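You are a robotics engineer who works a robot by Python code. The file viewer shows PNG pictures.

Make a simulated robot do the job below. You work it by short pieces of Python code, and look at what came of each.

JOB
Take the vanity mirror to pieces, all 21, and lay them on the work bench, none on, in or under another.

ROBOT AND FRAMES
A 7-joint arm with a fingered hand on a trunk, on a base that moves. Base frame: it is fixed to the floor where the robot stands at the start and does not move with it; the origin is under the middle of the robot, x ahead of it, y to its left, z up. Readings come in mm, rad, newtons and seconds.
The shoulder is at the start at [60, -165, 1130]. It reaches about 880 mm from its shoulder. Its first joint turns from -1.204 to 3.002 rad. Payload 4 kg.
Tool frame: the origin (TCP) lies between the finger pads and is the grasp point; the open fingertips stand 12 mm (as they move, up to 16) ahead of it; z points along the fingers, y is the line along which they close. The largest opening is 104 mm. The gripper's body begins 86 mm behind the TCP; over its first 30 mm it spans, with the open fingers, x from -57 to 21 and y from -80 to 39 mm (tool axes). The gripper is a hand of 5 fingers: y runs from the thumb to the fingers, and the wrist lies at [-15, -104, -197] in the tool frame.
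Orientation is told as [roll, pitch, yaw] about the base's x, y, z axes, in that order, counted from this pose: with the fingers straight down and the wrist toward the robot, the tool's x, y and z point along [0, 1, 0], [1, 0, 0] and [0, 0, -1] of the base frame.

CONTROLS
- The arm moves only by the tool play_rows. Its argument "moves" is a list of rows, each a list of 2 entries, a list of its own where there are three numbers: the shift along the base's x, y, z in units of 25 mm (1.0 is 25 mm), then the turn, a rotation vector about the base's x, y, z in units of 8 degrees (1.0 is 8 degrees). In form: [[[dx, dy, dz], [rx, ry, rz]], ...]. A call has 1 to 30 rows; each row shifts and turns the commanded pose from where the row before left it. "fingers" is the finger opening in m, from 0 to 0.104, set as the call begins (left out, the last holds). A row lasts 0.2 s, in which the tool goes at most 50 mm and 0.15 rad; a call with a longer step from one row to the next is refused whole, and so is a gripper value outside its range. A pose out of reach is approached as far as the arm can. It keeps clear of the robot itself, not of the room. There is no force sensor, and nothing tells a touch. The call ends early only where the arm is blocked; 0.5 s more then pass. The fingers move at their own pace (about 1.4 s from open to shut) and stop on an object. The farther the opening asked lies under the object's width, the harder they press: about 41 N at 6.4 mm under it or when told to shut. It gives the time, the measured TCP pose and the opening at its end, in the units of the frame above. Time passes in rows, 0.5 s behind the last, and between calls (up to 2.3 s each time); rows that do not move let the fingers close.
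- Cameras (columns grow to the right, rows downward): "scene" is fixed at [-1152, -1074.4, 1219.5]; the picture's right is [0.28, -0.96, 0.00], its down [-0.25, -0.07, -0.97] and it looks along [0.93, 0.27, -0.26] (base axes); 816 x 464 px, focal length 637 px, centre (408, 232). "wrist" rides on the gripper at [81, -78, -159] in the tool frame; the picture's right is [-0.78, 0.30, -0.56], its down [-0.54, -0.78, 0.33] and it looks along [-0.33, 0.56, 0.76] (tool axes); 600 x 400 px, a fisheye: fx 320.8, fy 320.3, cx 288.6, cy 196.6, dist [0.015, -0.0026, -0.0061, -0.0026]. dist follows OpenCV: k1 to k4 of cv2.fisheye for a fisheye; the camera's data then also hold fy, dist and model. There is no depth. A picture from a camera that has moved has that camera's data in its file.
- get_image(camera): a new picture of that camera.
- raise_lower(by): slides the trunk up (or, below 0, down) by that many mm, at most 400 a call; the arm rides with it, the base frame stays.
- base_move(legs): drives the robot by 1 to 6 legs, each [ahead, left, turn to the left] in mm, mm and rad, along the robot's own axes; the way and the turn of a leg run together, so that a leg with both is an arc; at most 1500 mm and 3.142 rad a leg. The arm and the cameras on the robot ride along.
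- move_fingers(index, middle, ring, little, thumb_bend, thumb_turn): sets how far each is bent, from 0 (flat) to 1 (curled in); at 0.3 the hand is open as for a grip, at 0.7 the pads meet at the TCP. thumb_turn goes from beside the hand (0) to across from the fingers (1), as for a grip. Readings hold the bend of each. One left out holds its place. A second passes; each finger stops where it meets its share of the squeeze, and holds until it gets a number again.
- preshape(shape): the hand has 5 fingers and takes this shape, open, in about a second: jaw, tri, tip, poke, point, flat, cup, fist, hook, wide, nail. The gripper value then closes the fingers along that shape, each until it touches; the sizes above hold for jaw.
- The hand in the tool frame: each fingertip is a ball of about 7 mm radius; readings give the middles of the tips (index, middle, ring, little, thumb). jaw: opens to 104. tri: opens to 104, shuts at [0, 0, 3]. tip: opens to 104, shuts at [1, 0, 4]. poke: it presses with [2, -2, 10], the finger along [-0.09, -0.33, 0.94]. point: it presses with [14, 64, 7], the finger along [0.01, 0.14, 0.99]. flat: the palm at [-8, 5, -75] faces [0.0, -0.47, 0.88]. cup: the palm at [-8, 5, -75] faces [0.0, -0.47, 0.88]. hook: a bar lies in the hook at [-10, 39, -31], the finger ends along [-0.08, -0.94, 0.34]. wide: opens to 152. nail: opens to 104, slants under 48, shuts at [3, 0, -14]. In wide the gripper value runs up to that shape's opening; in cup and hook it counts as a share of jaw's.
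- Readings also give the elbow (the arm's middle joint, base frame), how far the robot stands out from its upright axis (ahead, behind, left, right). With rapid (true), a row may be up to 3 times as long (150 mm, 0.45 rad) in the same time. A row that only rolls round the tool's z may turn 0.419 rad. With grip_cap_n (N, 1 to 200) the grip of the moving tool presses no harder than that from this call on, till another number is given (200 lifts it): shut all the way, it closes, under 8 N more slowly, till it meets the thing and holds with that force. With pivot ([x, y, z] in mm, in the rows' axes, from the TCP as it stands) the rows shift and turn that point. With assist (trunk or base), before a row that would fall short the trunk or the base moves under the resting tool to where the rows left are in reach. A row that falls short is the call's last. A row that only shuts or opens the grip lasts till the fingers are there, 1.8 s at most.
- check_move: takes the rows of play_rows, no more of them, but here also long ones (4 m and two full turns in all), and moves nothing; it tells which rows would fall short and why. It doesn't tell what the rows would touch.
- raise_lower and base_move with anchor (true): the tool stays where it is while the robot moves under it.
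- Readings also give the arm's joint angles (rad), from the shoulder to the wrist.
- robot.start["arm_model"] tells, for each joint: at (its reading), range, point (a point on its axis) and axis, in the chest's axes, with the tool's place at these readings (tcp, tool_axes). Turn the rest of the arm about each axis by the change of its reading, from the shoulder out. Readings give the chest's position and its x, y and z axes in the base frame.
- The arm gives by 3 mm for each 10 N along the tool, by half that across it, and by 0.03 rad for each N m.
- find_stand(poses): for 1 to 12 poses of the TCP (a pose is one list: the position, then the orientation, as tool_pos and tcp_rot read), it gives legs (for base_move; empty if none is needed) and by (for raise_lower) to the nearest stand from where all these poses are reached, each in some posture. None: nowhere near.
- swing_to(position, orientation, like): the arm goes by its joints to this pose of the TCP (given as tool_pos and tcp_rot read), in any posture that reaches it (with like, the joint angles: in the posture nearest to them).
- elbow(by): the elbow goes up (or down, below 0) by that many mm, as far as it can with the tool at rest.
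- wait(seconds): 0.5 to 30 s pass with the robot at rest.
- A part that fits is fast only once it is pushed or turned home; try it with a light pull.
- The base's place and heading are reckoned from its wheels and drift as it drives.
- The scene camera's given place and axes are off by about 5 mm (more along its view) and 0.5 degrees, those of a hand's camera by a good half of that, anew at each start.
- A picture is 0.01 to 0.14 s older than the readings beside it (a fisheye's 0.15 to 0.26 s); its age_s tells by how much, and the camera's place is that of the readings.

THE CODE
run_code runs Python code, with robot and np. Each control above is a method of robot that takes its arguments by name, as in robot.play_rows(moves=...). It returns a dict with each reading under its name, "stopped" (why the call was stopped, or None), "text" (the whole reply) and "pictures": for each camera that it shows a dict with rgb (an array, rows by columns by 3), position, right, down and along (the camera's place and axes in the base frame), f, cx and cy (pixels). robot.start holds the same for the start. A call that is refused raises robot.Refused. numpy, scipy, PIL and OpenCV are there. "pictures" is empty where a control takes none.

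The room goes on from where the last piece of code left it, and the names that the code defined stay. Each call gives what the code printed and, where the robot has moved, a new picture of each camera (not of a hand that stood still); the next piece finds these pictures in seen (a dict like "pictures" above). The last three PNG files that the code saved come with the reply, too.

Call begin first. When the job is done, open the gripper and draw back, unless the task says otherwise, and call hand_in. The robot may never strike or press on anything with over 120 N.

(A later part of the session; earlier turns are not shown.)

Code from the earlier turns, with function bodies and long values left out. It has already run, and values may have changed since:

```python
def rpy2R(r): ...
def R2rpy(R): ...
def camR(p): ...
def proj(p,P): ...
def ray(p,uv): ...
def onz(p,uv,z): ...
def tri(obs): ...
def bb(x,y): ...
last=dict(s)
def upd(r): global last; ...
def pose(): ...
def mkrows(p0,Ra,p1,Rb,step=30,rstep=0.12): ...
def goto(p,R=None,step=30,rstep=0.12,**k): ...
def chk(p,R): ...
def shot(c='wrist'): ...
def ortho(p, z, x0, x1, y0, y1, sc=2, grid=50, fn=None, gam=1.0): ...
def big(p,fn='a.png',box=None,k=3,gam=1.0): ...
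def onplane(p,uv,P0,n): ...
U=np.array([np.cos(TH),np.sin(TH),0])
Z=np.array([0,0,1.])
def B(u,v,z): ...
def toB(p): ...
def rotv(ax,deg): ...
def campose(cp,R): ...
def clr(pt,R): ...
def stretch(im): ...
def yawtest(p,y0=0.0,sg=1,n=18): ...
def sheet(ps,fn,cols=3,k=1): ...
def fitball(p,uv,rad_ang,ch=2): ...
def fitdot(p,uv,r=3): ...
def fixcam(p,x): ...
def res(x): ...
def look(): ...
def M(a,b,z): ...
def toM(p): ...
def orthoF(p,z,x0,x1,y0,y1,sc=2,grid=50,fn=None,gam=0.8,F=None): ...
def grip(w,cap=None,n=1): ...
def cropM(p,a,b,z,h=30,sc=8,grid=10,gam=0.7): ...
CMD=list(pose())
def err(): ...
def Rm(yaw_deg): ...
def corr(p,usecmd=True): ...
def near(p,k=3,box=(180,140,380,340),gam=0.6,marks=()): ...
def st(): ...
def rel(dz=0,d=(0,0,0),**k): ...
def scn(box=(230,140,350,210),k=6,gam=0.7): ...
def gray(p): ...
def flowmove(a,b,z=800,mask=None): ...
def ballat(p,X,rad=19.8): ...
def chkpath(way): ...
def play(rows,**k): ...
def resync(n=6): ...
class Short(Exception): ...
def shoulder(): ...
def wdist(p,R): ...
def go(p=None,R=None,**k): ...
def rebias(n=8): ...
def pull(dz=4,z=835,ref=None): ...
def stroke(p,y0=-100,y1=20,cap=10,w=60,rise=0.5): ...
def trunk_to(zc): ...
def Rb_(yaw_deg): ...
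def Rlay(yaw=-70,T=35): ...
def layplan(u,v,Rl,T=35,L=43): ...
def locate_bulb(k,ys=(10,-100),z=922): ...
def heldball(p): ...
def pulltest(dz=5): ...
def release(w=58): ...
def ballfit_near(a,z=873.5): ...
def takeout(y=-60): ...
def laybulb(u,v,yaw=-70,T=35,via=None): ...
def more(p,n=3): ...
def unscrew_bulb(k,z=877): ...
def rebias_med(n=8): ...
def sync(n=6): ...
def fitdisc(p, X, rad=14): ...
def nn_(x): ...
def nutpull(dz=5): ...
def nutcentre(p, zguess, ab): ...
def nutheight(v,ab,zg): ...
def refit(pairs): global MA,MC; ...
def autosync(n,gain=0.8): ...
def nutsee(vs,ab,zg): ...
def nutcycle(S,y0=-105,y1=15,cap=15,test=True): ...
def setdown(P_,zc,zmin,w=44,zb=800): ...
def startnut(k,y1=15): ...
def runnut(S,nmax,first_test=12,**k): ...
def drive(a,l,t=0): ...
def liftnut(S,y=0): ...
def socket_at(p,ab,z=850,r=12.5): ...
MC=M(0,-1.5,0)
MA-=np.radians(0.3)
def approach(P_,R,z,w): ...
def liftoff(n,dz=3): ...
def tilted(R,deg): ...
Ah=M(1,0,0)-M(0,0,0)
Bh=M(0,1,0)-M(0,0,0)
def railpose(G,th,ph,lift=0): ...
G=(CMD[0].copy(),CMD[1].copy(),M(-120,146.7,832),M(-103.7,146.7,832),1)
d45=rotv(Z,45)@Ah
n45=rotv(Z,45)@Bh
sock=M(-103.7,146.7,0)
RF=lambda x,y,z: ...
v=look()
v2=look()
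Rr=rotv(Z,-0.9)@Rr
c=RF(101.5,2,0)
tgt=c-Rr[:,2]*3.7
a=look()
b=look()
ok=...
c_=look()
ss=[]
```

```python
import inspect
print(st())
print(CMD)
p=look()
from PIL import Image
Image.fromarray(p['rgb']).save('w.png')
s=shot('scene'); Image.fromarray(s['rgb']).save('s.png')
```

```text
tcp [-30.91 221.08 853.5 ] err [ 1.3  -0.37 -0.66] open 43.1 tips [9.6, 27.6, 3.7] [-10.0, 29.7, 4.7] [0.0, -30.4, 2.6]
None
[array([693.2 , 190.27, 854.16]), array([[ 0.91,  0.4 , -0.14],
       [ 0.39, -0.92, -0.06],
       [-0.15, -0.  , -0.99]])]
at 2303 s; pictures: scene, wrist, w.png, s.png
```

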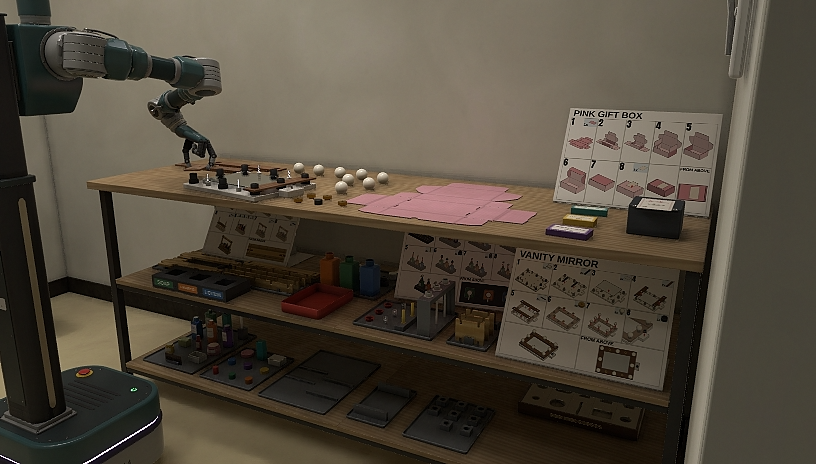

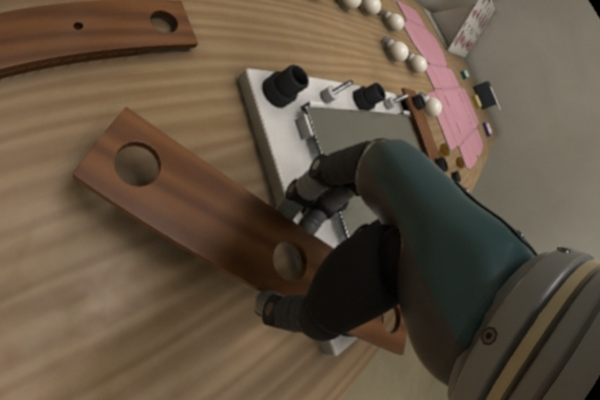

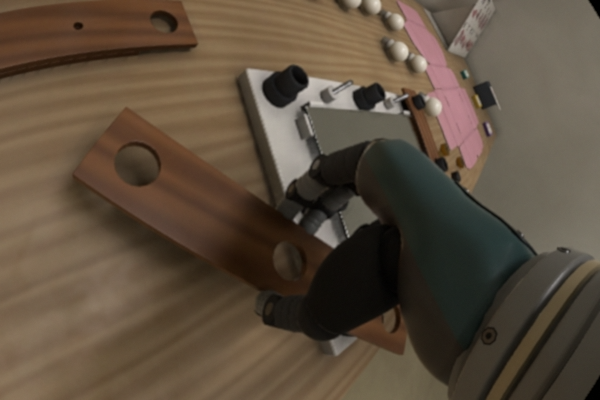

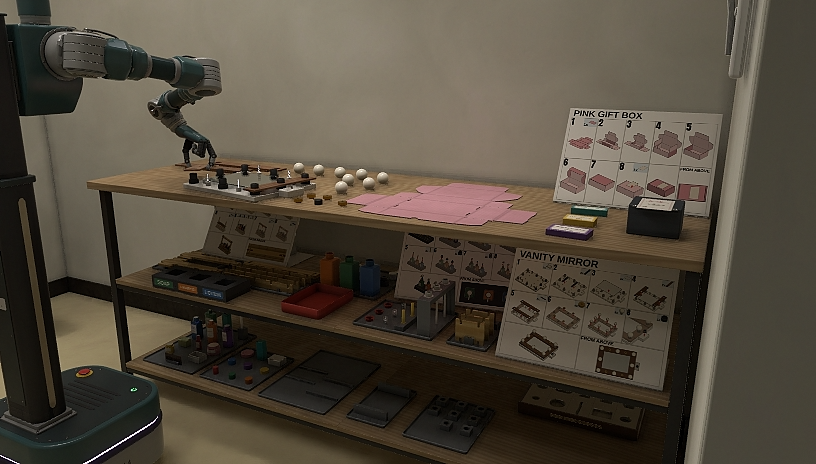

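```python
print(toB(CMD[0]))
rel(dz=30,step=8)
print(st())
R0=Rb_(0)
print(R0.round(2))
from scipy.spatial.transform import Rotation as Rot
Rmid=rotv(Z,27)@CMD[1]
go(B(690,430,884),Rmid,step=15,rstep=3) if False else None
import dis
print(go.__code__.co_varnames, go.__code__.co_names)
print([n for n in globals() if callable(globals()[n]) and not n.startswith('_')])
```

```text
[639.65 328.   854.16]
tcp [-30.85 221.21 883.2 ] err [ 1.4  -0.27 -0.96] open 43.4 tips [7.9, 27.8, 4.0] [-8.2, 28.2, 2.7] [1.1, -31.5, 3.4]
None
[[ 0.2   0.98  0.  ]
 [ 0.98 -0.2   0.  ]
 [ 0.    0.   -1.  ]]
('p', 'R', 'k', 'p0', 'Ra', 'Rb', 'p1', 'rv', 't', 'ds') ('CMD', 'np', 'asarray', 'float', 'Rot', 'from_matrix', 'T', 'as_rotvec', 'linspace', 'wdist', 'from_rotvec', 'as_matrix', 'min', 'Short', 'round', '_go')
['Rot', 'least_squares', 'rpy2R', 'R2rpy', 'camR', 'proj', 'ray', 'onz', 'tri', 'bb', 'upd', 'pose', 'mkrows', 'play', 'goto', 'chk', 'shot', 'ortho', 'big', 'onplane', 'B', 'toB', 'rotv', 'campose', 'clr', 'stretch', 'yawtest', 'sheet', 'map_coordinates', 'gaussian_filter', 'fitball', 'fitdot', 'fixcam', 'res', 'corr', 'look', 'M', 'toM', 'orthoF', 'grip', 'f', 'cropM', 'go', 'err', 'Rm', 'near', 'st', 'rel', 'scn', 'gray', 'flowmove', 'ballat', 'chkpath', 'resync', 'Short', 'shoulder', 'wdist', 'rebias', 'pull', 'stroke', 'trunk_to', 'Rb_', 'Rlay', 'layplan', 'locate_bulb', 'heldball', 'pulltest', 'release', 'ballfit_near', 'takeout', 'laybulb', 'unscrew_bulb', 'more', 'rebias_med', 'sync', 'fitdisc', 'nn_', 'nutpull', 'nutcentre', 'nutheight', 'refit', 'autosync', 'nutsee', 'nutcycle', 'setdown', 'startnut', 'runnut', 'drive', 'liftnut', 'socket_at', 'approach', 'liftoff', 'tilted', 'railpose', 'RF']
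at 2304 s; pictures: scene, wrist
```

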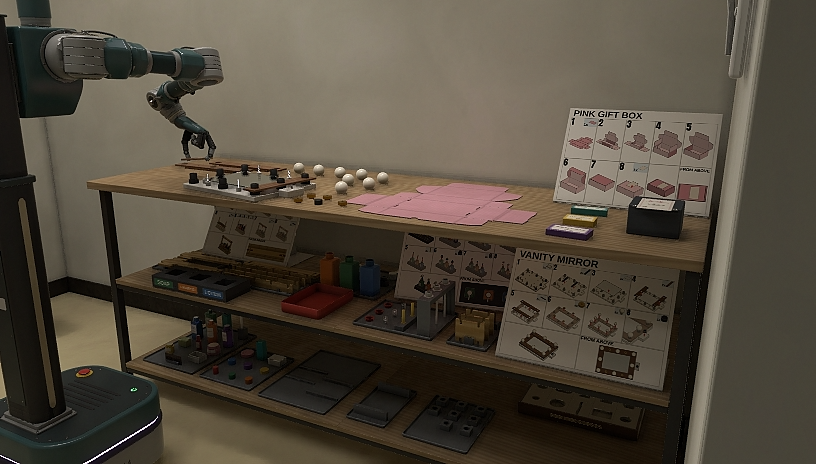

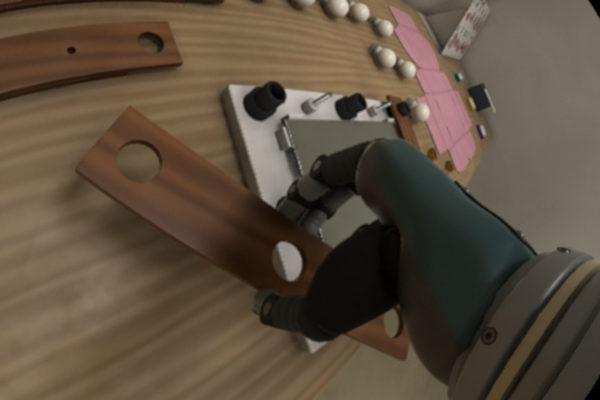

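```python
x=CMD[1][:,0]; yaw_now=np.degrees(np.arctan2(x[1],x[0])); print(yaw_now)
dy=78.2-yaw_now
Rc=CMD[1].copy()
go(B(690,430,884),rotv(Z,dy*0.4)@Rc,step=12,rstep=2.5)
print(st())
go(B(765,480,884),rotv(Z,dy)@Rc,step=12,rstep=2.5)
print(st())
p=look()
orthoF(p,800,600,1000,250,700,sc=1.6,grid=50,fn='o.png',F=B)
```

```text
23.530276717252992
Traceback (most recent call last):
  File "code104", line 4, in <module>
    go(B(690,430,884),rotv(Z,dy*0.4)@Rc,step=12,rstep=2.5)
    ~~^^^^^^^^^^^^^^^^^^^^^^^^^^^^^^^^^^^^^^^^^^^^^^^^^^^^
  File "code33", line 13, in go
    return _go(p,R,**k)
  File "code32", line 17, in go
    raise Short('moved but off by %s %s %s'%(e,np.degrees(er),r.get('stopped')))
Short: moved but off by [ 1.55  1.79 -0.8 ] [ -0.99  -1.34 -11.79] None
at 2307 s; pictures: scene, wrist
```

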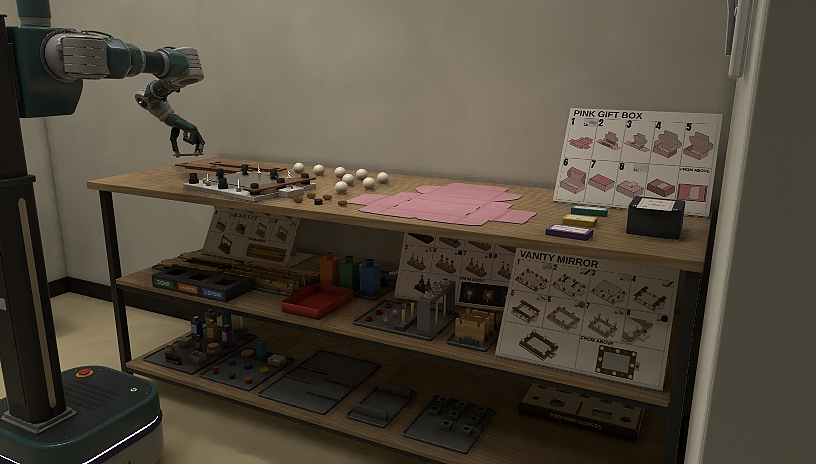

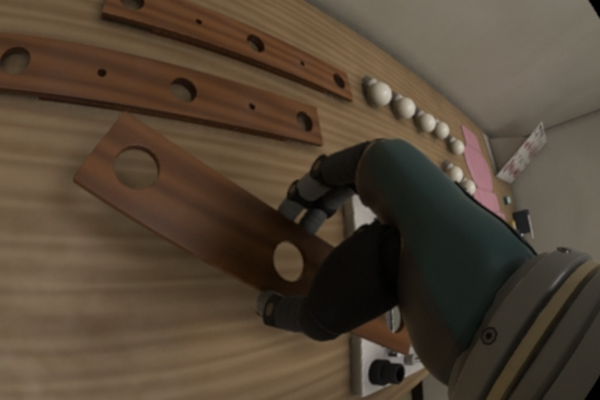

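```python
r=robot.wait(seconds=0.5); upd(r)
print(r['text'])
print(robot.start['arm_model'])
P,Rn=pose(); print(toB(P), np.degrees(np.arctan2(Rn[1,0],Rn[0,0])))
print(toB(CMD[0]), np.degrees(np.arctan2(CMD[1][1,0],CMD[1][0,0])))
```

```text
time_s: 2307.6
tool_pos: [764.9, 281.6, 883.2]
tcp_rot: [-0.143, 0.005, -0.781]
opening: 43.6
shape: tri
bend: [0.54, 0.54, 1.0, 1.0, 0.54, 1.0]
fingertips: [[7.9, 27.8, 4.0], [-8.1, 29.1, 2.5], [-25.6, -4.5, -66.7], [-37.2, -5.3, -70.2], [-1.4, -30.9, 2.9]]
joint angles: [1.513, -0.002, -1.894, 1.262, -2.103, 1.581, -1.237]
elbow: [534.5, 106.3, 1184.5]
trunk travel left (down, up): [-707.0, 203.0]
robot x, y, heading: [169.3, 327.6, -0.196]
stands out: [648.0, 240.0, 240.0, 240.0]
chest position: [176.1, 324.4, 1209.2]
chest axes: [[0.9818, -0.1901, -0.0033], [0.1901, 0.9818, 0.0006], [0.0031, -0.0012, 1.0]]
{'at': [2.01446, 0.19809, -1.4673, 1.9045, -1.73992, 1.69419, -1.45613], 'range': [[-1.15192, 2.96706], [-0.40143, 2.56563], [-2.56563, 2.56563], [0.03491, 2.51327], [-2.86234, 2.86234], [-2.00713, 2.00713], [-3.00197, 3.00197]], 'point': [[57.2, -93.9, 0.1], [57.2, -163.9, 0.2], [147.4, -184.0, 43.4], [360.5, -211.2, 147.6], [361.2, -107.6, 159.7], [325.3, 107.0, 165.9], [358.6, 106.9, 122.1]], 'axis': [[0.0, -1.0, 0.001], [0.4315, -0.0009, -0.9021], [0.8845, -0.1964, 0.4233], [-0.4475, -0.1004, 0.8886], [-0.165, 0.9859, 0.0283], [-0.791, -0.1152, -0.6008], [0.6049, -0.0008, -0.7963]], 'slides': [False, False, False, False, False, False, False], 'tcp': [430.5, 121.8, -31.0], 'tool_axes': [[-0.0001, 1.0, -0.001], [1.0, 0.0001, 0.0039], [0.0039, -0.001, -1.0]]}
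[691.15 432.07 883.2 ] 33.373412629447905
[690. 430. 884.] 45.398166030351796
at 2308 s; pictures: scene, wrist
```

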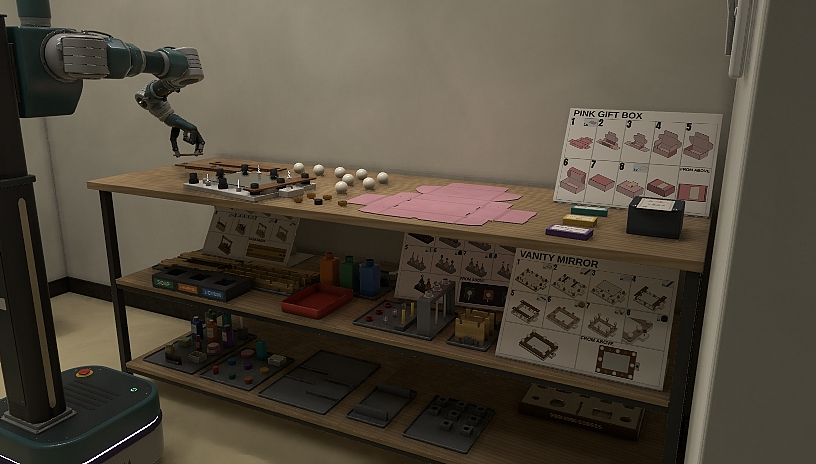

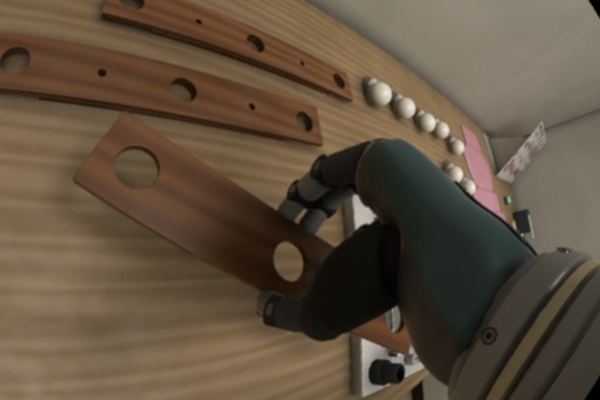

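```python
R0=np.array([[0,1,0],[1,0,0],[0,0,-1.]])
print(np.degrees(np.arctan2(pose()[1][1,0],pose()[1][0,0])), err())
import types
used=set()
def names(c):
    s=set(c.co_names)
    for k in c.co_consts:
        if isinstance(k,types.CodeType): s|=names(k)
    return s
for n_,f_ in list(globals().items()):
    if isinstance(f_,types.FunctionType) and f_.__globals__ is globals():
        for q_ in names(f_.__code__):
            if q_ in globals() and not callable(globals()[q_]) and not isinstance(globals()[q_],types.ModuleType): used.add((q_))
print(sorted(used))
print(Rb_(0).round(3))
```

```text
45.2932440479859 (array([ 1.55,  1.79, -0.8 ]), array([ 0., -0., -0.]))
['BC', 'BP', 'Bh', 'CAL', 'CAMR', 'CAMT', 'CMD', 'CX', 'ERRS', 'HM', 'MA', 'MC', 'NP', 'PL', 'R0', 'SN', 'SP', 'TH', 'U', 'V', 'Z', 'c_', 'd45', 'fistbox', 'last', 'n45', 'obs', 'robot', 'sock', 'x']
[[ 0.2   0.98  0.  ]
 [ 0.98 -0.2   0.  ]
 [ 0.    0.   -1.  ]]
at 2308 s; pictures: none, as the robot has not moved
```

```python
go(B(765,480,884),rotv(Z,dy)@Rc,step=12,rstep=2.5)
print(st())
pw=look()
orthoF(pw,800,600,1000,250,700,sc=1.6,grid=50,fn='o.png',F=B)
```

```text
tcp [ 70.83 391.2  885.1 ] err [ 2.71 -0.22  1.1 ] open 43.6 tips [8.3, 28.7, 3.7] [-8.5, 28.4, 4.0] [0.7, -30.7, 3.1]
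None
at 2310 s; pictures: scene, wrist, o.png
```

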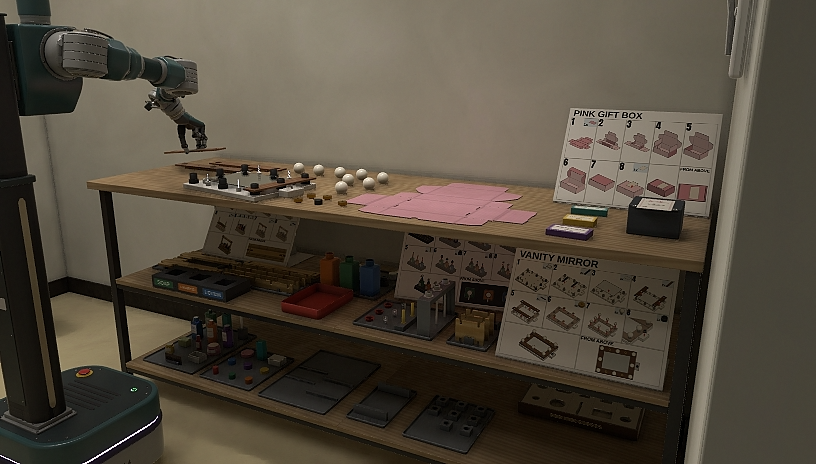

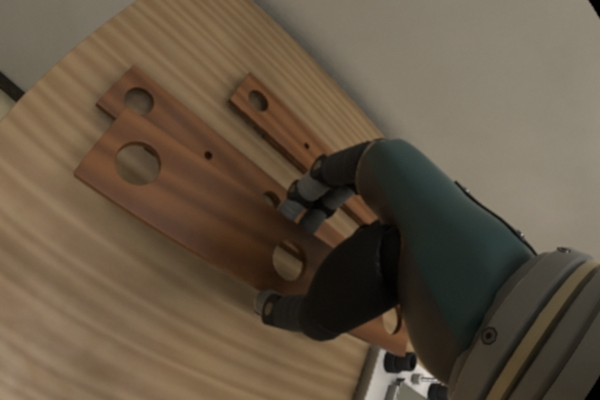

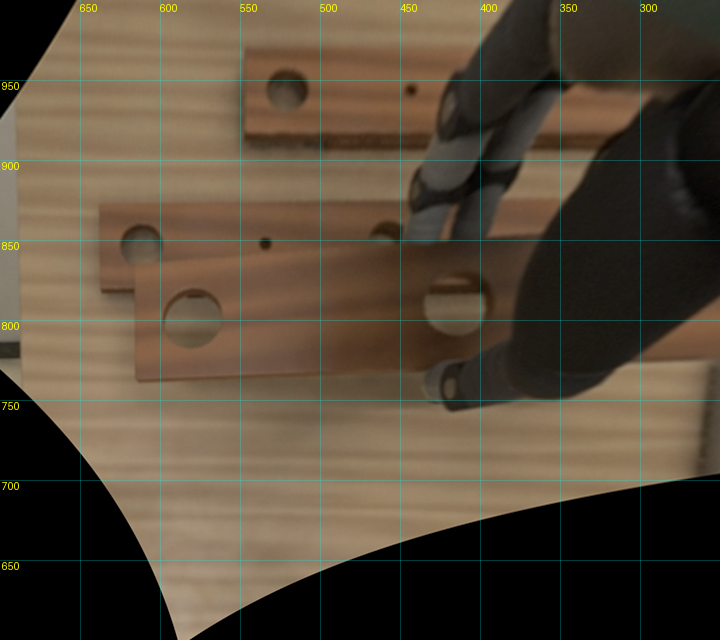

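```python
Rl_=rotv(U,-3.5)@Rb_(0)
print(Rl_[:,0])
go(B(762,482,860),Rl_,step=10,rstep=2)
go(B(762,482,826),Rl_,step=8)
print(st())
for z_ in (820,816,813,811.5):
    go(B(762,482,z_),Rl_,step=3,tol=6)
    print(z_,st())
```

```text
[ 0.2   0.98 -0.06]
tcp [ 67.23 391.12 826.2 ] err [ 1.84 -1.59  0.2 ] open 43.6 tips [9.7, 28.5, 4.0] [-8.5, 28.4, 4.0] [0.7, -30.7, 3.1]
None
tcp [ 64.65 391.43 819.3 ] err [-0.46 -0.39 -0.7 ] open 43.0 tips [9.7, 28.5, 4.0] [-8.5, 28.4, 4.0] [0.7, -30.7, 3.1]
820 None
tcp [ 65.64 390.52 817.7 ] err [ 0.14 -1.59  1.7 ] open 43.0 tips [9.7, 28.5, 4.0] [-8.5, 28.4, 4.0] [0.7, -30.7, 3.1]
816 None
tcp [ 66.01 391.52 813.7 ] err [ 0.84 -0.79  0.7 ] open 43.0 tips [9.7, 28.5, 4.0] [-8.5, 28.4, 4.0] [0.7, -30.7, 3.1]
813 None
tcp [ 65.45 392.16 812.5 ] err [0.54 0.01 1.  ] open 42.7 tips [9.7, 28.5, 4.0] [-8.5, 28.4, 4.0] [0.7, -30.7, 3.1]
811.5 None
at 2315 s; pictures: scene, wrist
```

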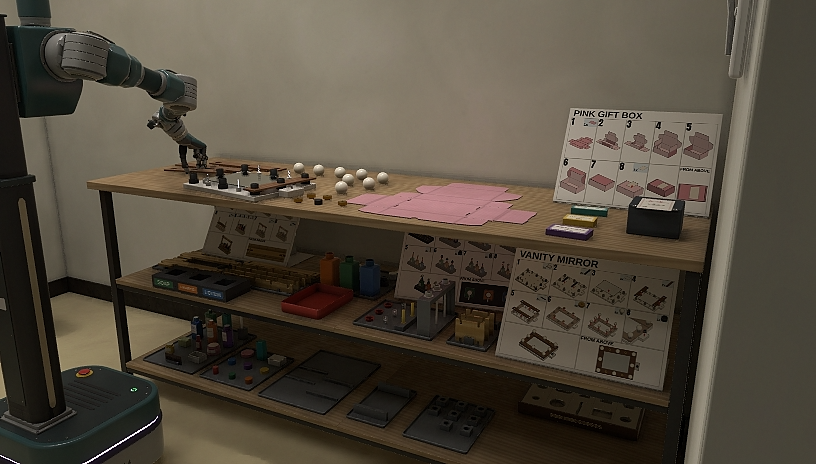

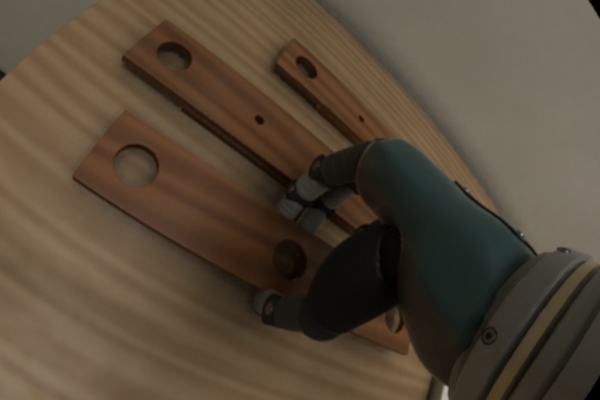

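```python
rel(dz=1)
release(55)
print(st())
rel(dz=20,step=5)
rel(dz=80,step=20)
go(B(700,440,960),Rb_(0))
pw=look()
orthoF(pw,806,500,1000,200,700,sc=1.6,grid=50,fn='o.png',F=B)
```

```text
tcp [ 67.12 392.26 813.5 ] err [ 2.14 -0.49  1.  ] open 55.3 tips [8.0, 35.4, 3.8] [-8.8, 33.3, 4.4] [0.4, -34.9, 3.5]
None
off by [-0.69 -4.65 -0.4 ] [ 0.18 -0.27 -0.12]
at 2321 s; pictures: scene, wrist, o.png
```

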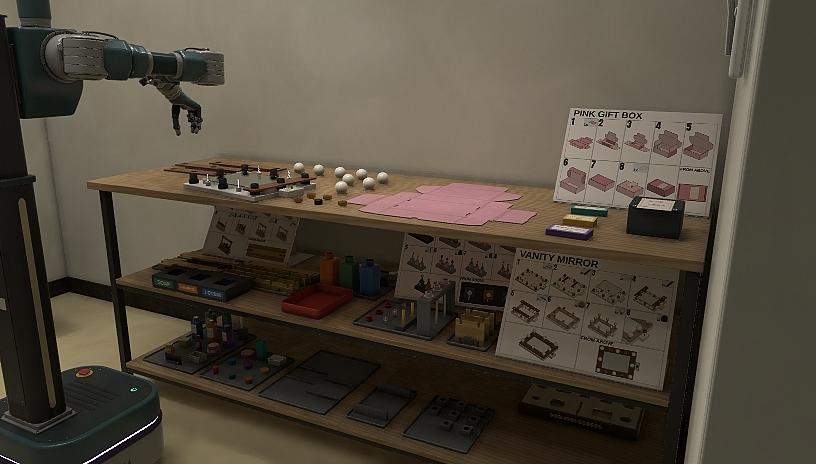

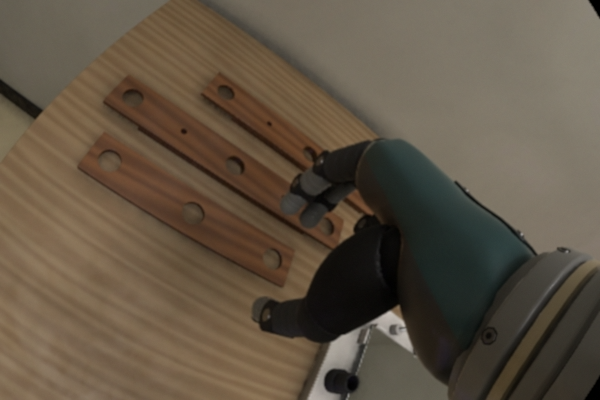

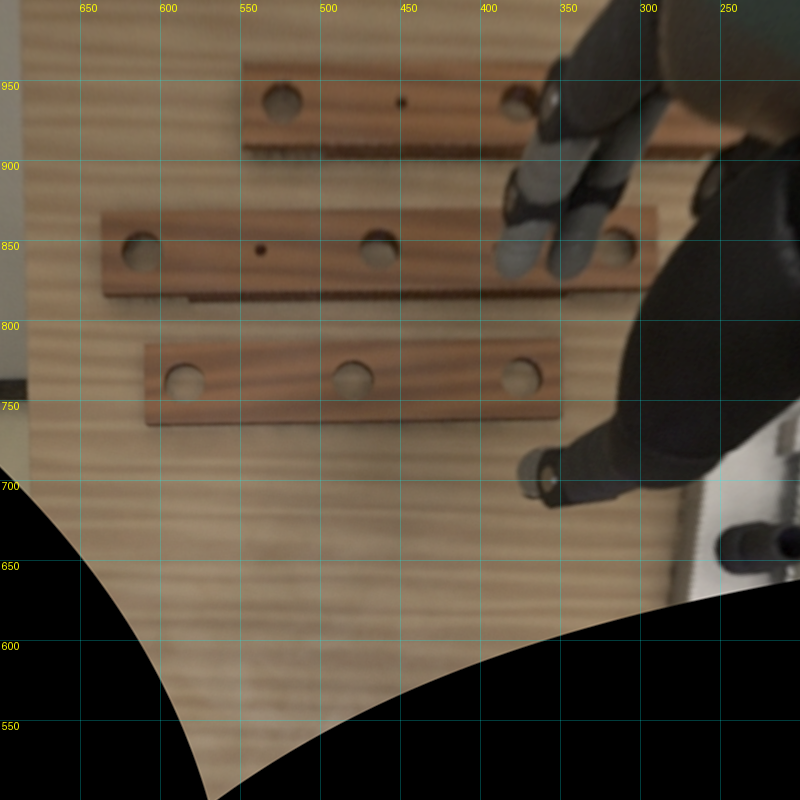

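```python
sync(4)
views=[]
go(M(-40,160,930),Rm(-60))
views.append(look())
go(M(-40,230,900),Rm(-80))
views.append(look())
go(M(-120,150,920),Rm(-30))
views.append(look())
sheet(views,'v.png',cols=2,k=1.5)
orthoF(views[0],812,-180,180,-230,230,sc=2,grid=50,fn='o.png',F=M)
```

```text
rebias [ 0.86 -2.63 -0.07  0.1  -0.08 -0.23]
off by [1.67 3.35 1.6 ] [-0.24  0.28  0.04]
at 2331 s; pictures: scene, wrist, v.png, o.png
```

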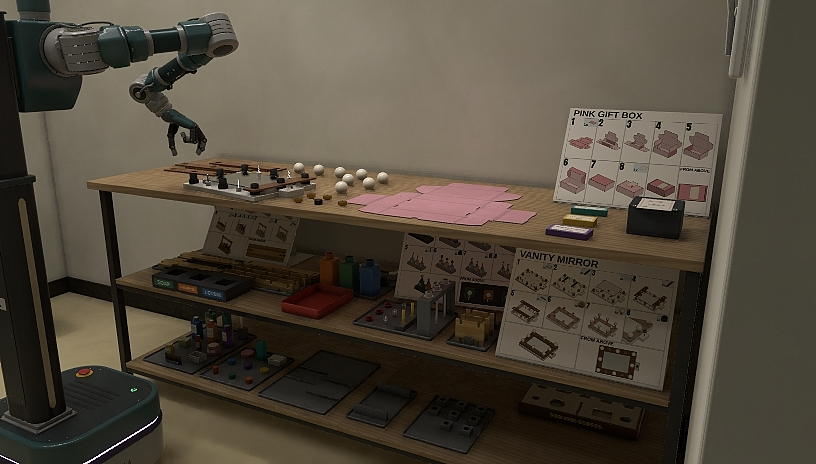

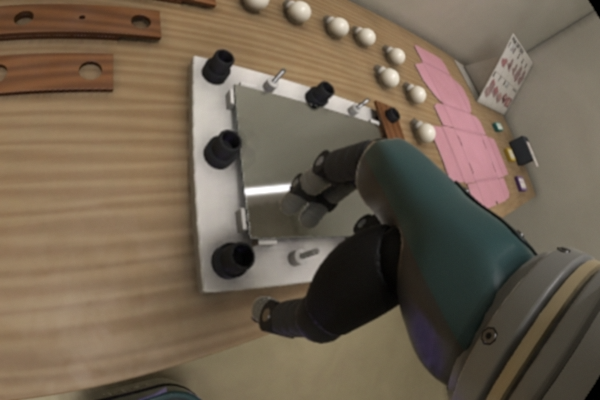

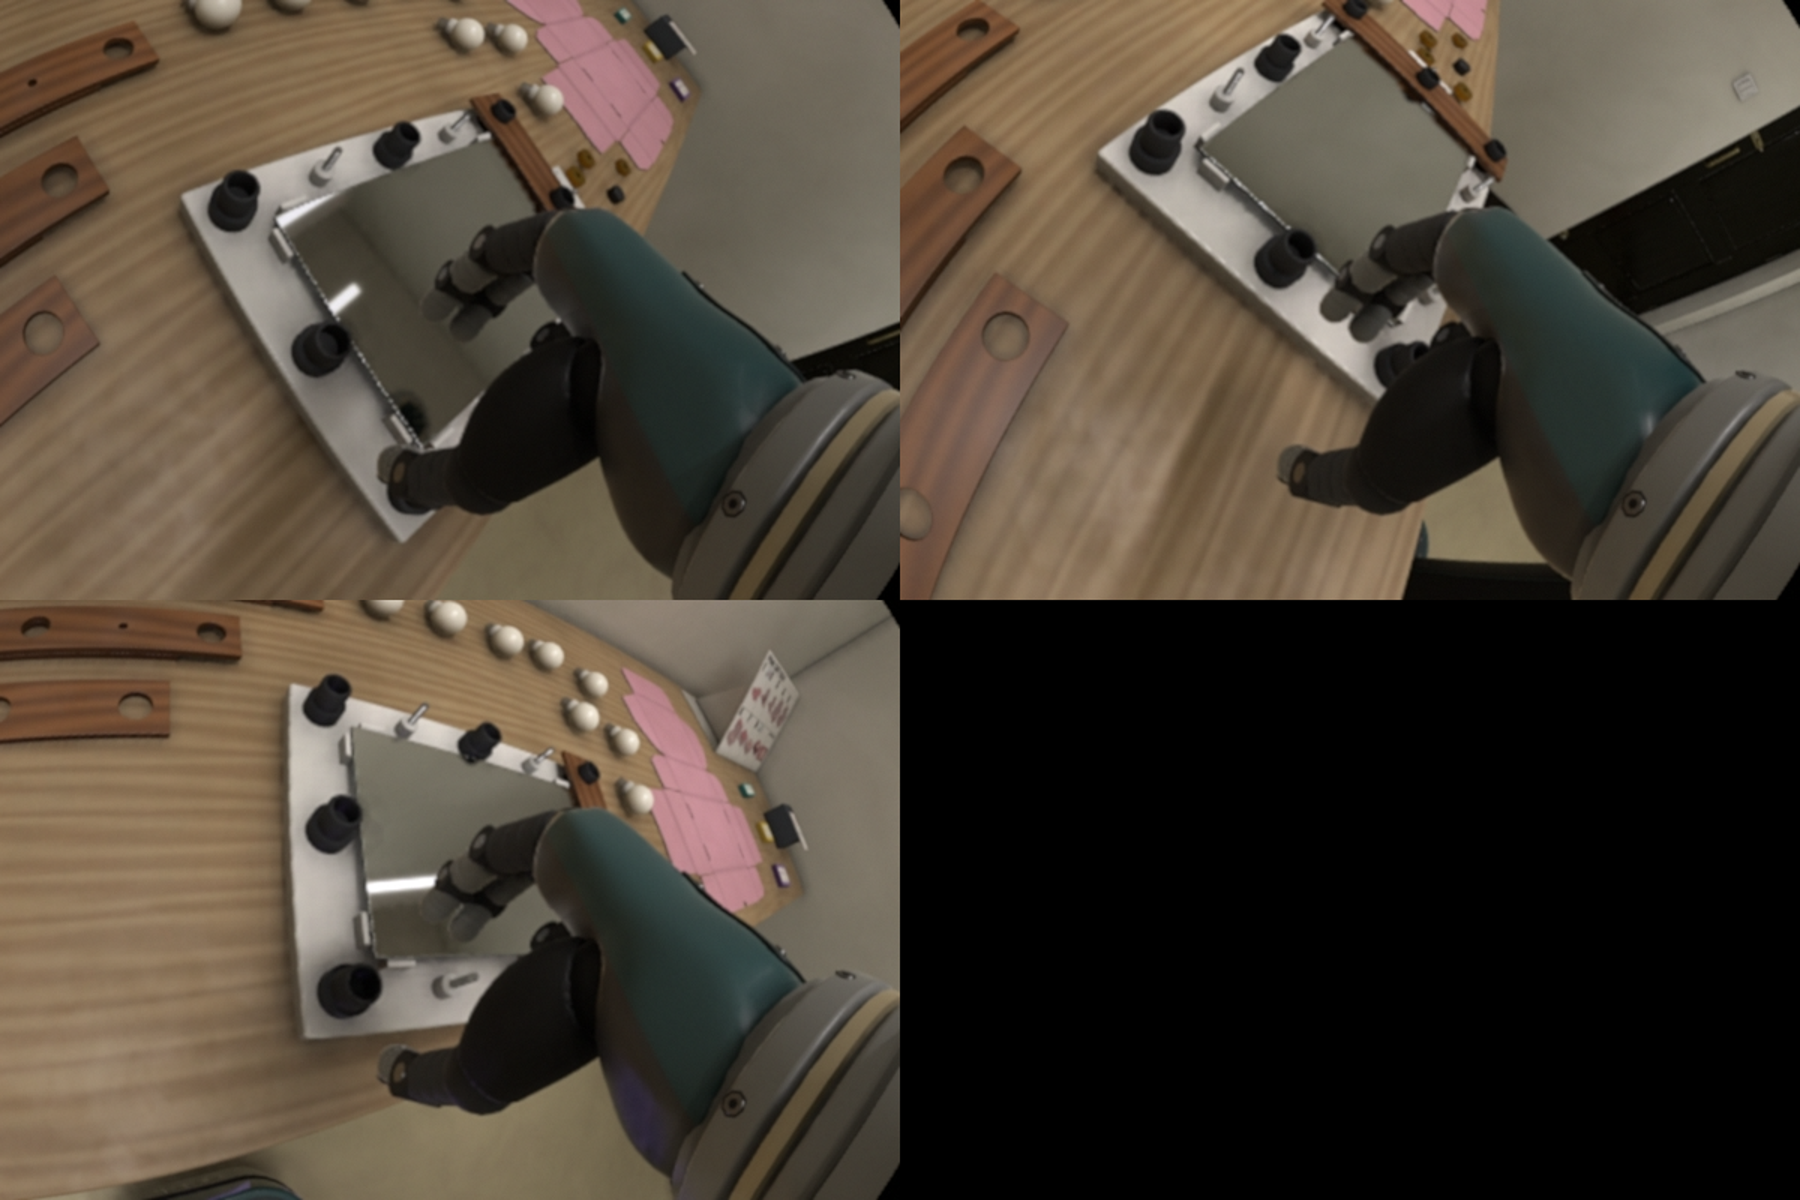

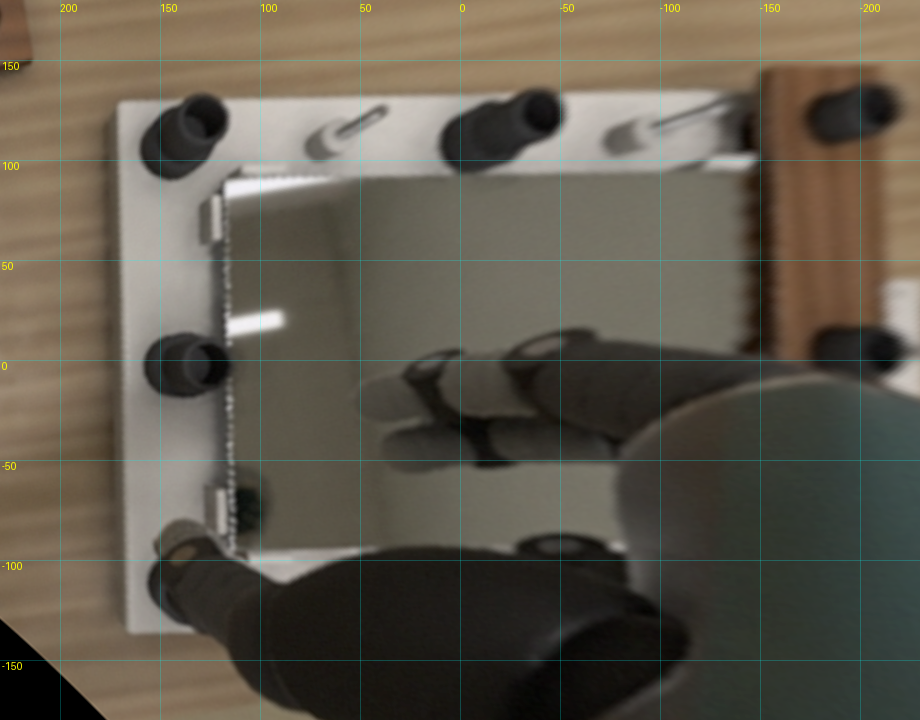

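```python
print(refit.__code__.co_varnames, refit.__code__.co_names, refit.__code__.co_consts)
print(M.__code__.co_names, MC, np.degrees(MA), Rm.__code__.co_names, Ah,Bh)
a1=orthoF(views[2],812,-180,180,-100,230,sc=3,grid=50,fn='o2.png',F=M)
a2=orthoF(views[2],831,-120,120,-130,150,sc=4,grid=50,fn='o3.png',F=M)
```

```text
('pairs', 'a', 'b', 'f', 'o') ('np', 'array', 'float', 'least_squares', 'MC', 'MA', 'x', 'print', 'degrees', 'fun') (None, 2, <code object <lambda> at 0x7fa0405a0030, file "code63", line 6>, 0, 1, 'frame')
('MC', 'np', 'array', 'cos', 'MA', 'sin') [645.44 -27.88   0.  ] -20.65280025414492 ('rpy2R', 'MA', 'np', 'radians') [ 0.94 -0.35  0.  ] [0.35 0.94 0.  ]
at 2331 s; pictures: o2.png, o3.png
```

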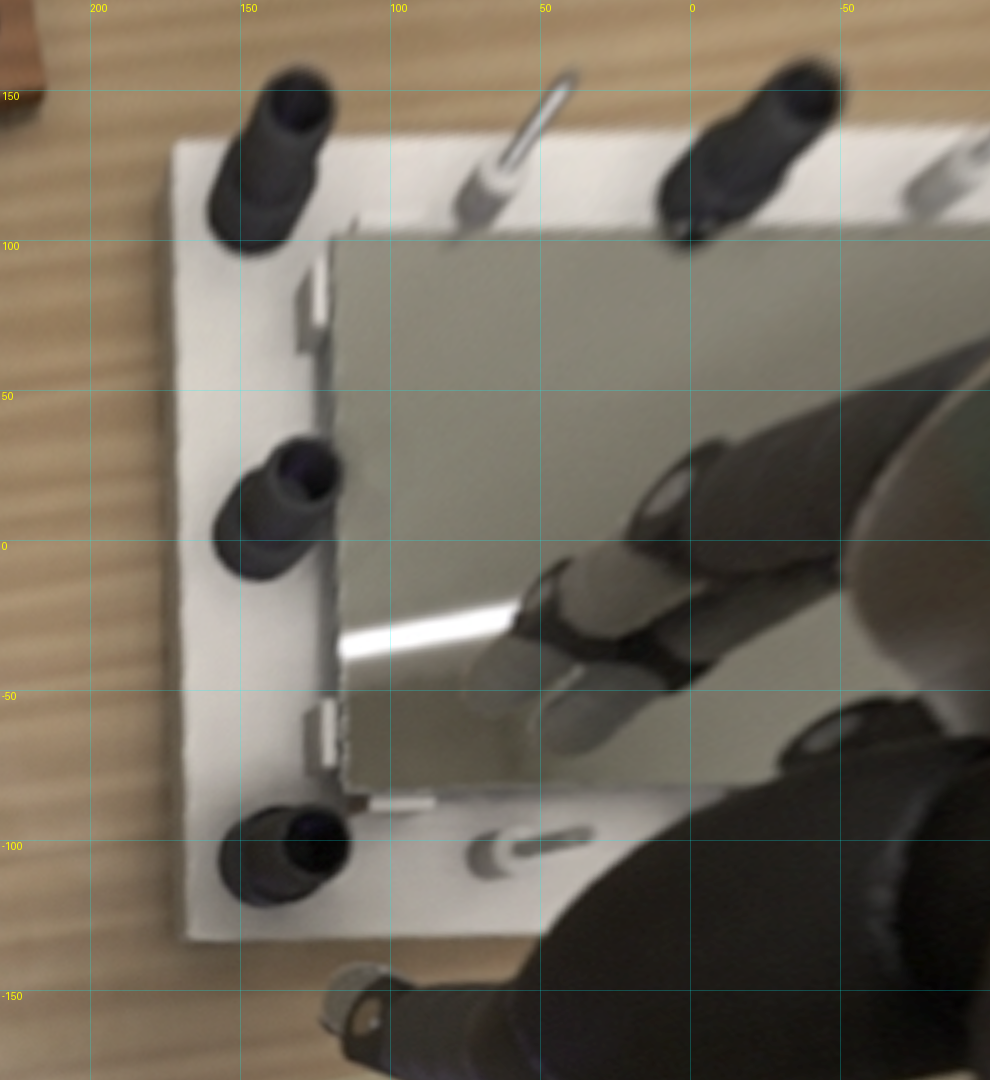

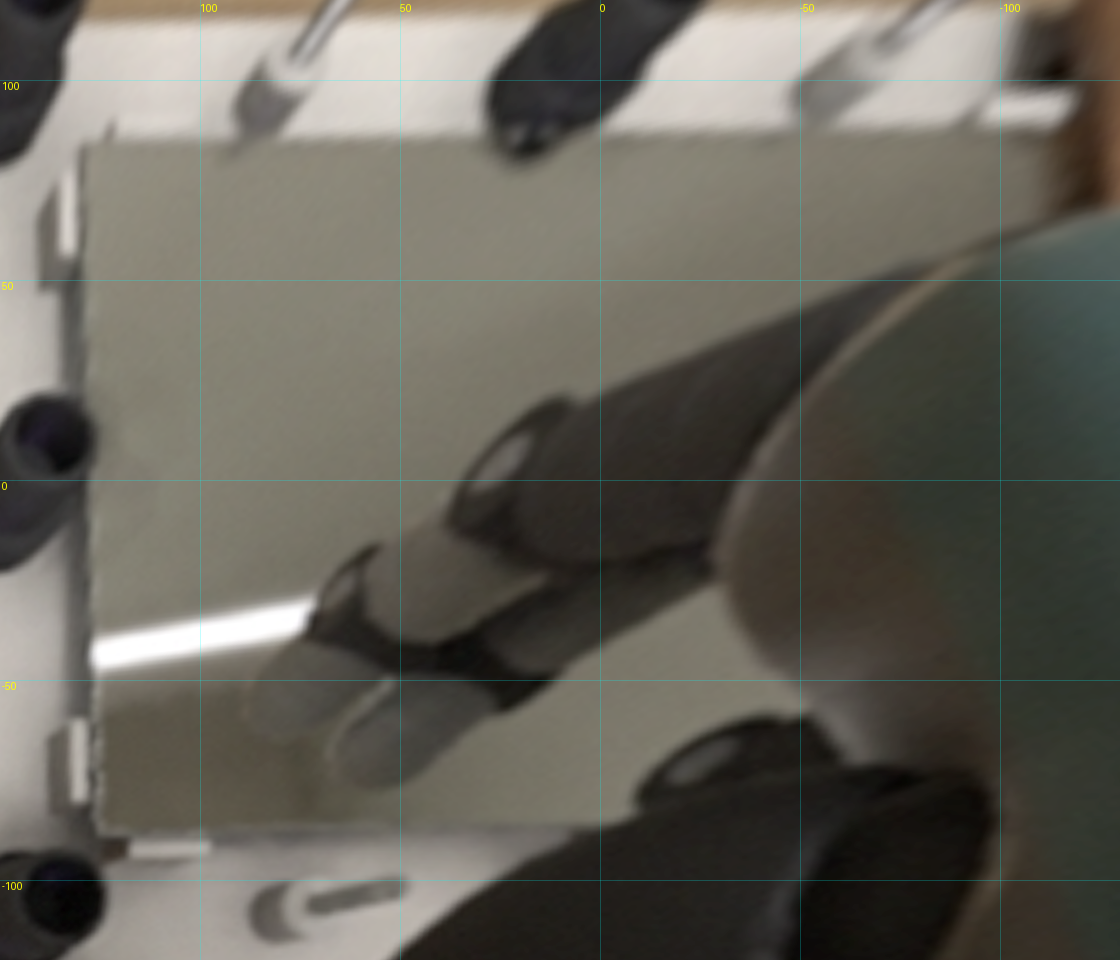

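```python
go(M(-120,150,990),Rm(-30))
def ft(r): 
    t=np.array(r['fingertips']); print(r.get('shape'),r['opening'],r['bend']); print(t, 'thumb-finger dists',np.linalg.norm(t[:4]-t[4],axis=1).round(1))
r=robot.preshape(shape='wide'); upd(r); ft(r)
r=robot.play_rows(moves=[[[0,0,0],[0,0,0]]]*3,fingers=0.152); upd(r); ft(r)
pw1=look()
r=robot.move_fingers(index=0,middle=0,ring=0,little=0,thumb_bend=0,thumb_turn=1); upd(r); ft(r)
r=robot.wait(seconds=1); upd(r); ft(r)
pw2=look()
sheet([pw1,pw2],'v.png',cols=2,k=1.5)
```

```text
wide 150.4 [0.15, 0.17, 0.16, 0.13, 0.0, 1.0]
[[  6.   82.1 -14.2]
 [-11.1  80.6 -12.1]
 [-28.1  79.1 -13.9]
 [-47.2  68.8 -28. ]
 [ -1.5 -83.2 -14.1]] thumb-finger dists [165.5 164.1 164.5 159.3]
wide 152.0 [0.14, 0.16, 0.13, 0.01, 0.0, 1.0]
[[  5.9  81.9 -15. ]
 [-10.7  83.3 -13.2]
 [-28.7  83.6 -16.8]
 [-45.3  76.7 -36.9]
 [  0.1 -83.8 -15. ]] thumb-finger dists [165.8 167.5 169.9 168.2]
fingers 154.8 [0.03, 0.15, 0.09, 0.0, 0.08, 0.94]
[[ 10.8  93.  -22.2]
 [-10.   85.5  -8.8]
 [-31.9  89.3 -16.8]
 [-54.2  78.2 -38.2]
 [  3.  -74.8  -4.7]] thumb-finger dists [168.9 160.9 168.2 166.7]
fingers 158.3 [0.0, 0.08, 0.01, 0.0, 0.08, 0.94]
[[ 12.4  96.1 -25.4]
 [-10.2  94.9 -10.8]
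 [-32.6  96.5 -23.1]
 [-53.1  76.4 -36.1]
 [  3.  -75.9  -4.9]] thumb-finger dists [173.5 171.4 177.  165.3]
at 2337 s; pictures: scene, wrist, v.png
```

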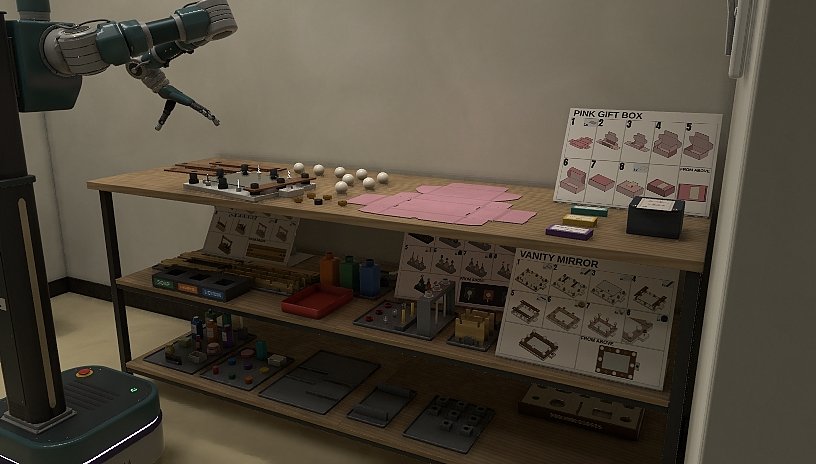

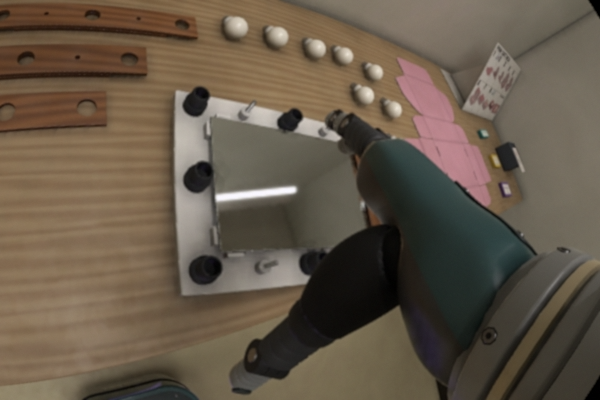

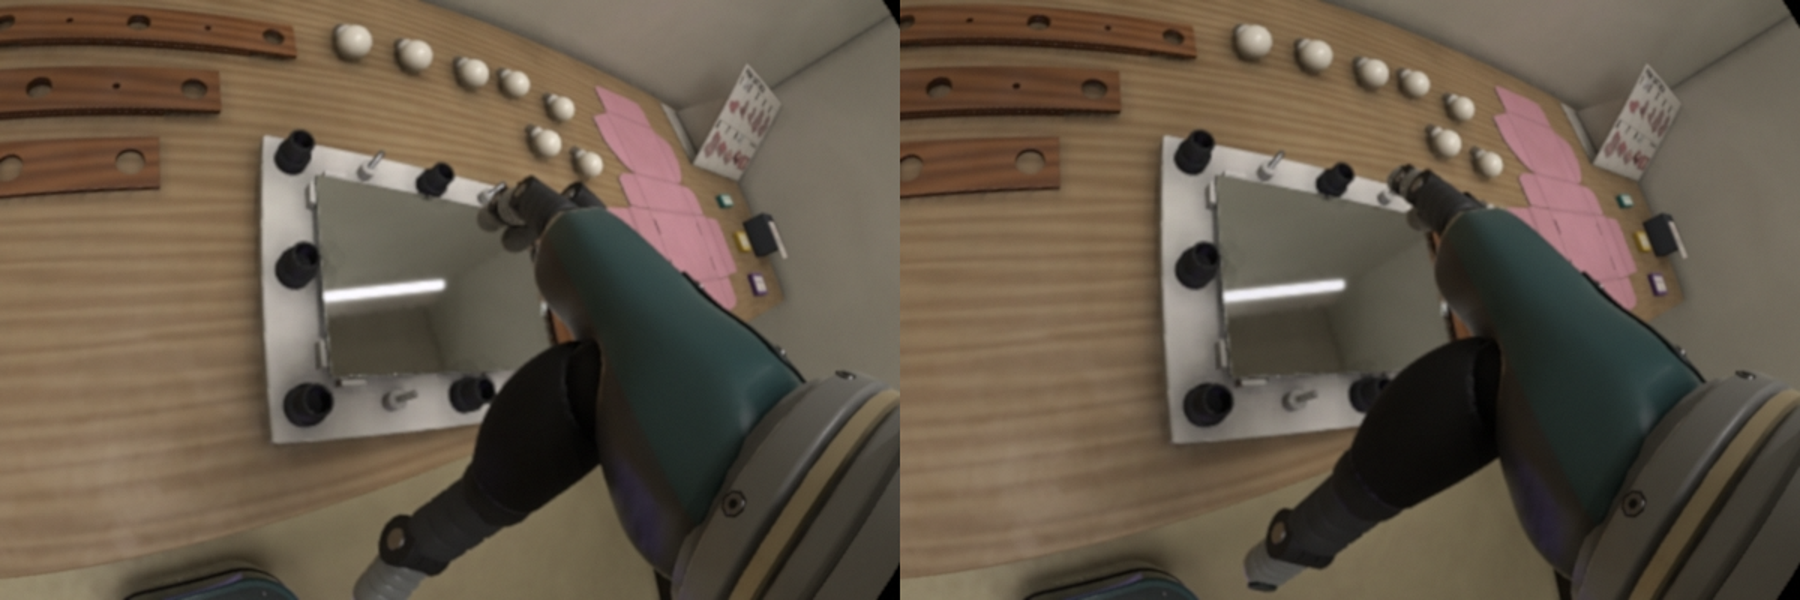

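```python
go(M(-120,150,990),Rm(-35))
def sideview(k=5):
    s_=shot('scene'); P_,R_=pose()
    ys=np.arange(-150,100,1/k*1.0); zs=np.arange(-230,30,1/k*1.0)
    k2=2.4
    ys=np.arange(-150,100,1/k2); zs=np.arange(-230,30,1/k2)
    YY,ZZ=np.meshgrid(ys,zs)
    W=P_+YY[...,None]*R_[:,1]+ZZ[...,None]*R_[:,2]
    d=W-np.array(s_['position']); 
    xx=d@np.array(s_['right']); yy=d@np.array(s_['down']); zz=d@np.array(s_['along'])
    px=s_['f']*xx/zz+s_['cx']; py=s_['f']*yy/zz+s_['cy']
    import cv2
    im=cv2.remap(s_['rgb'],px.astype(np.float32),py.astype(np.float32),cv2.INTER_CUBIC)
    im=(255*(im/255.)**0.6).astype(np.uint8).copy()
    for y_ in range(-150,100,25): cv2.line(im,(int((y_+150)*k2),0),(int((y_+150)*k2),im.shape[0]),(0,255,255) if y_ else (255,0,0),1)
    for z_ in range(-225,30,25): cv2.line(im,(0,int((z_+230)*k2)),(im.shape[1],int((z_+230)*k2)),(0,255,255) if z_ else (255,0,0),1)
    t=np.array(last['fingertips']) if 'fingertips' in last else []
    for q_ in t: cv2.circle(im,(int((q_[1]+150)*k2),int((q_[2]+230)*k2)),int(7*k2),(255,255,0),1)
    return im
ims=[];ws=[]
for shp,w_ in (('jaw',0.06),('jaw',0.004),('nail',0.04),('nail',0.004),('tri',0.03),('jaw',0.104)):
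    r=robot.preshape(shape=shp); upd(r)
    r=robot.play_rows(moves=[[[0,0,0],[0,0,0]]]*6,fingers=w_); upd(r); ft(r)
    ims.append(sideview()); ws.append(look())
Image.fromarray(np.vstack([np.hstack(ims[:3]),np.hstack(ims[3:])])).save('sv.png')
sheet(ws,'v.png',cols=3,k=1)
s_=shot('scene')
print('wall corner',toB(onz(s_,(65,290),0)) if True else None)
```

```text
off by [-3.16  2.99 -0.2 ] [ 0.24 -0.25  0.02]
jaw 59.3 [0.47, 0.47, 0.47, 0.47, 0.48, 1.0]
[[  6.6  36.9   4.4]
 [-10.8  37.4   3.7]
 [-27.5  38.1  -0.2]
 [-43.3  40.4 -12.2]
 [ -0.3 -36.6   3. ]] thumb-finger dists [73.8 74.7 79.6 89.5]
jaw 19.0 [0.52, 0.69, 0.69, 0.68, 0.65, 1.0]
[[  6.2  29.3   4.4]
 [-11.4   9.1   4.3]
 [-28.7   8.5  -0.3]
 [-42.7  11.2 -11.3]
 [ -0.4 -13.6   2.6]] thumb-finger dists [43.4 25.3 36.  51. ]
nail 40.5 [0.64, 0.93, 0.95, 0.96, 0.43, 1.0]
[[  0.8  26.6 -13. ]
 [ -9.1  -4.1 -46.8]
 [-25.4  -7.  -55.1]
 [-37.   -8.1 -61.6]
 [  2.1 -28.4 -13.5]] thumb-finger dists [55.  42.7 54.3 65.2]
nail 5.0 [0.75, 0.93, 0.95, 0.96, 0.5, 1.0]
[[  4.1   9.1 -13.6]
 [ -9.1  -4.1 -46.8]
 [-25.4  -7.  -55.1]
 [-36.2  -7.7 -60.6]
 [  2.6  -9.7 -15.1]] thumb-finger dists [18.9 34.3 48.9 59.8]
tri 28.9 [0.58, 0.59, 0.95, 0.96, 0.59, 1.0]
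[[  8.9  22.4   3.8]
 [ -8.9  21.8   4.3]
 [-24.6  -7.1 -56.1]
 [-37.5  -7.9 -62.1]
 [  0.  -22.8   2.4]] thumb-finger dists [46.1 45.5 65.4 76.1]
jaw 104.1 [0.3, 0.3, 0.3, 0.34, 0.3, 0.97]
[[  5.7  58.1   3.3]
 [-11.3  58.    3.4]
 [-27.6  58.4   1.9]
 [-42.5  53.7 -16.7]
 [ -0.3 -59.6   2.6]] thumb-finger dists [117.9 118.1 121.1 122.4]
wall corner [1146.62 1946.93    0.  ]
at 2367 s; pictures: scene, wrist, sv.png, v.png
```

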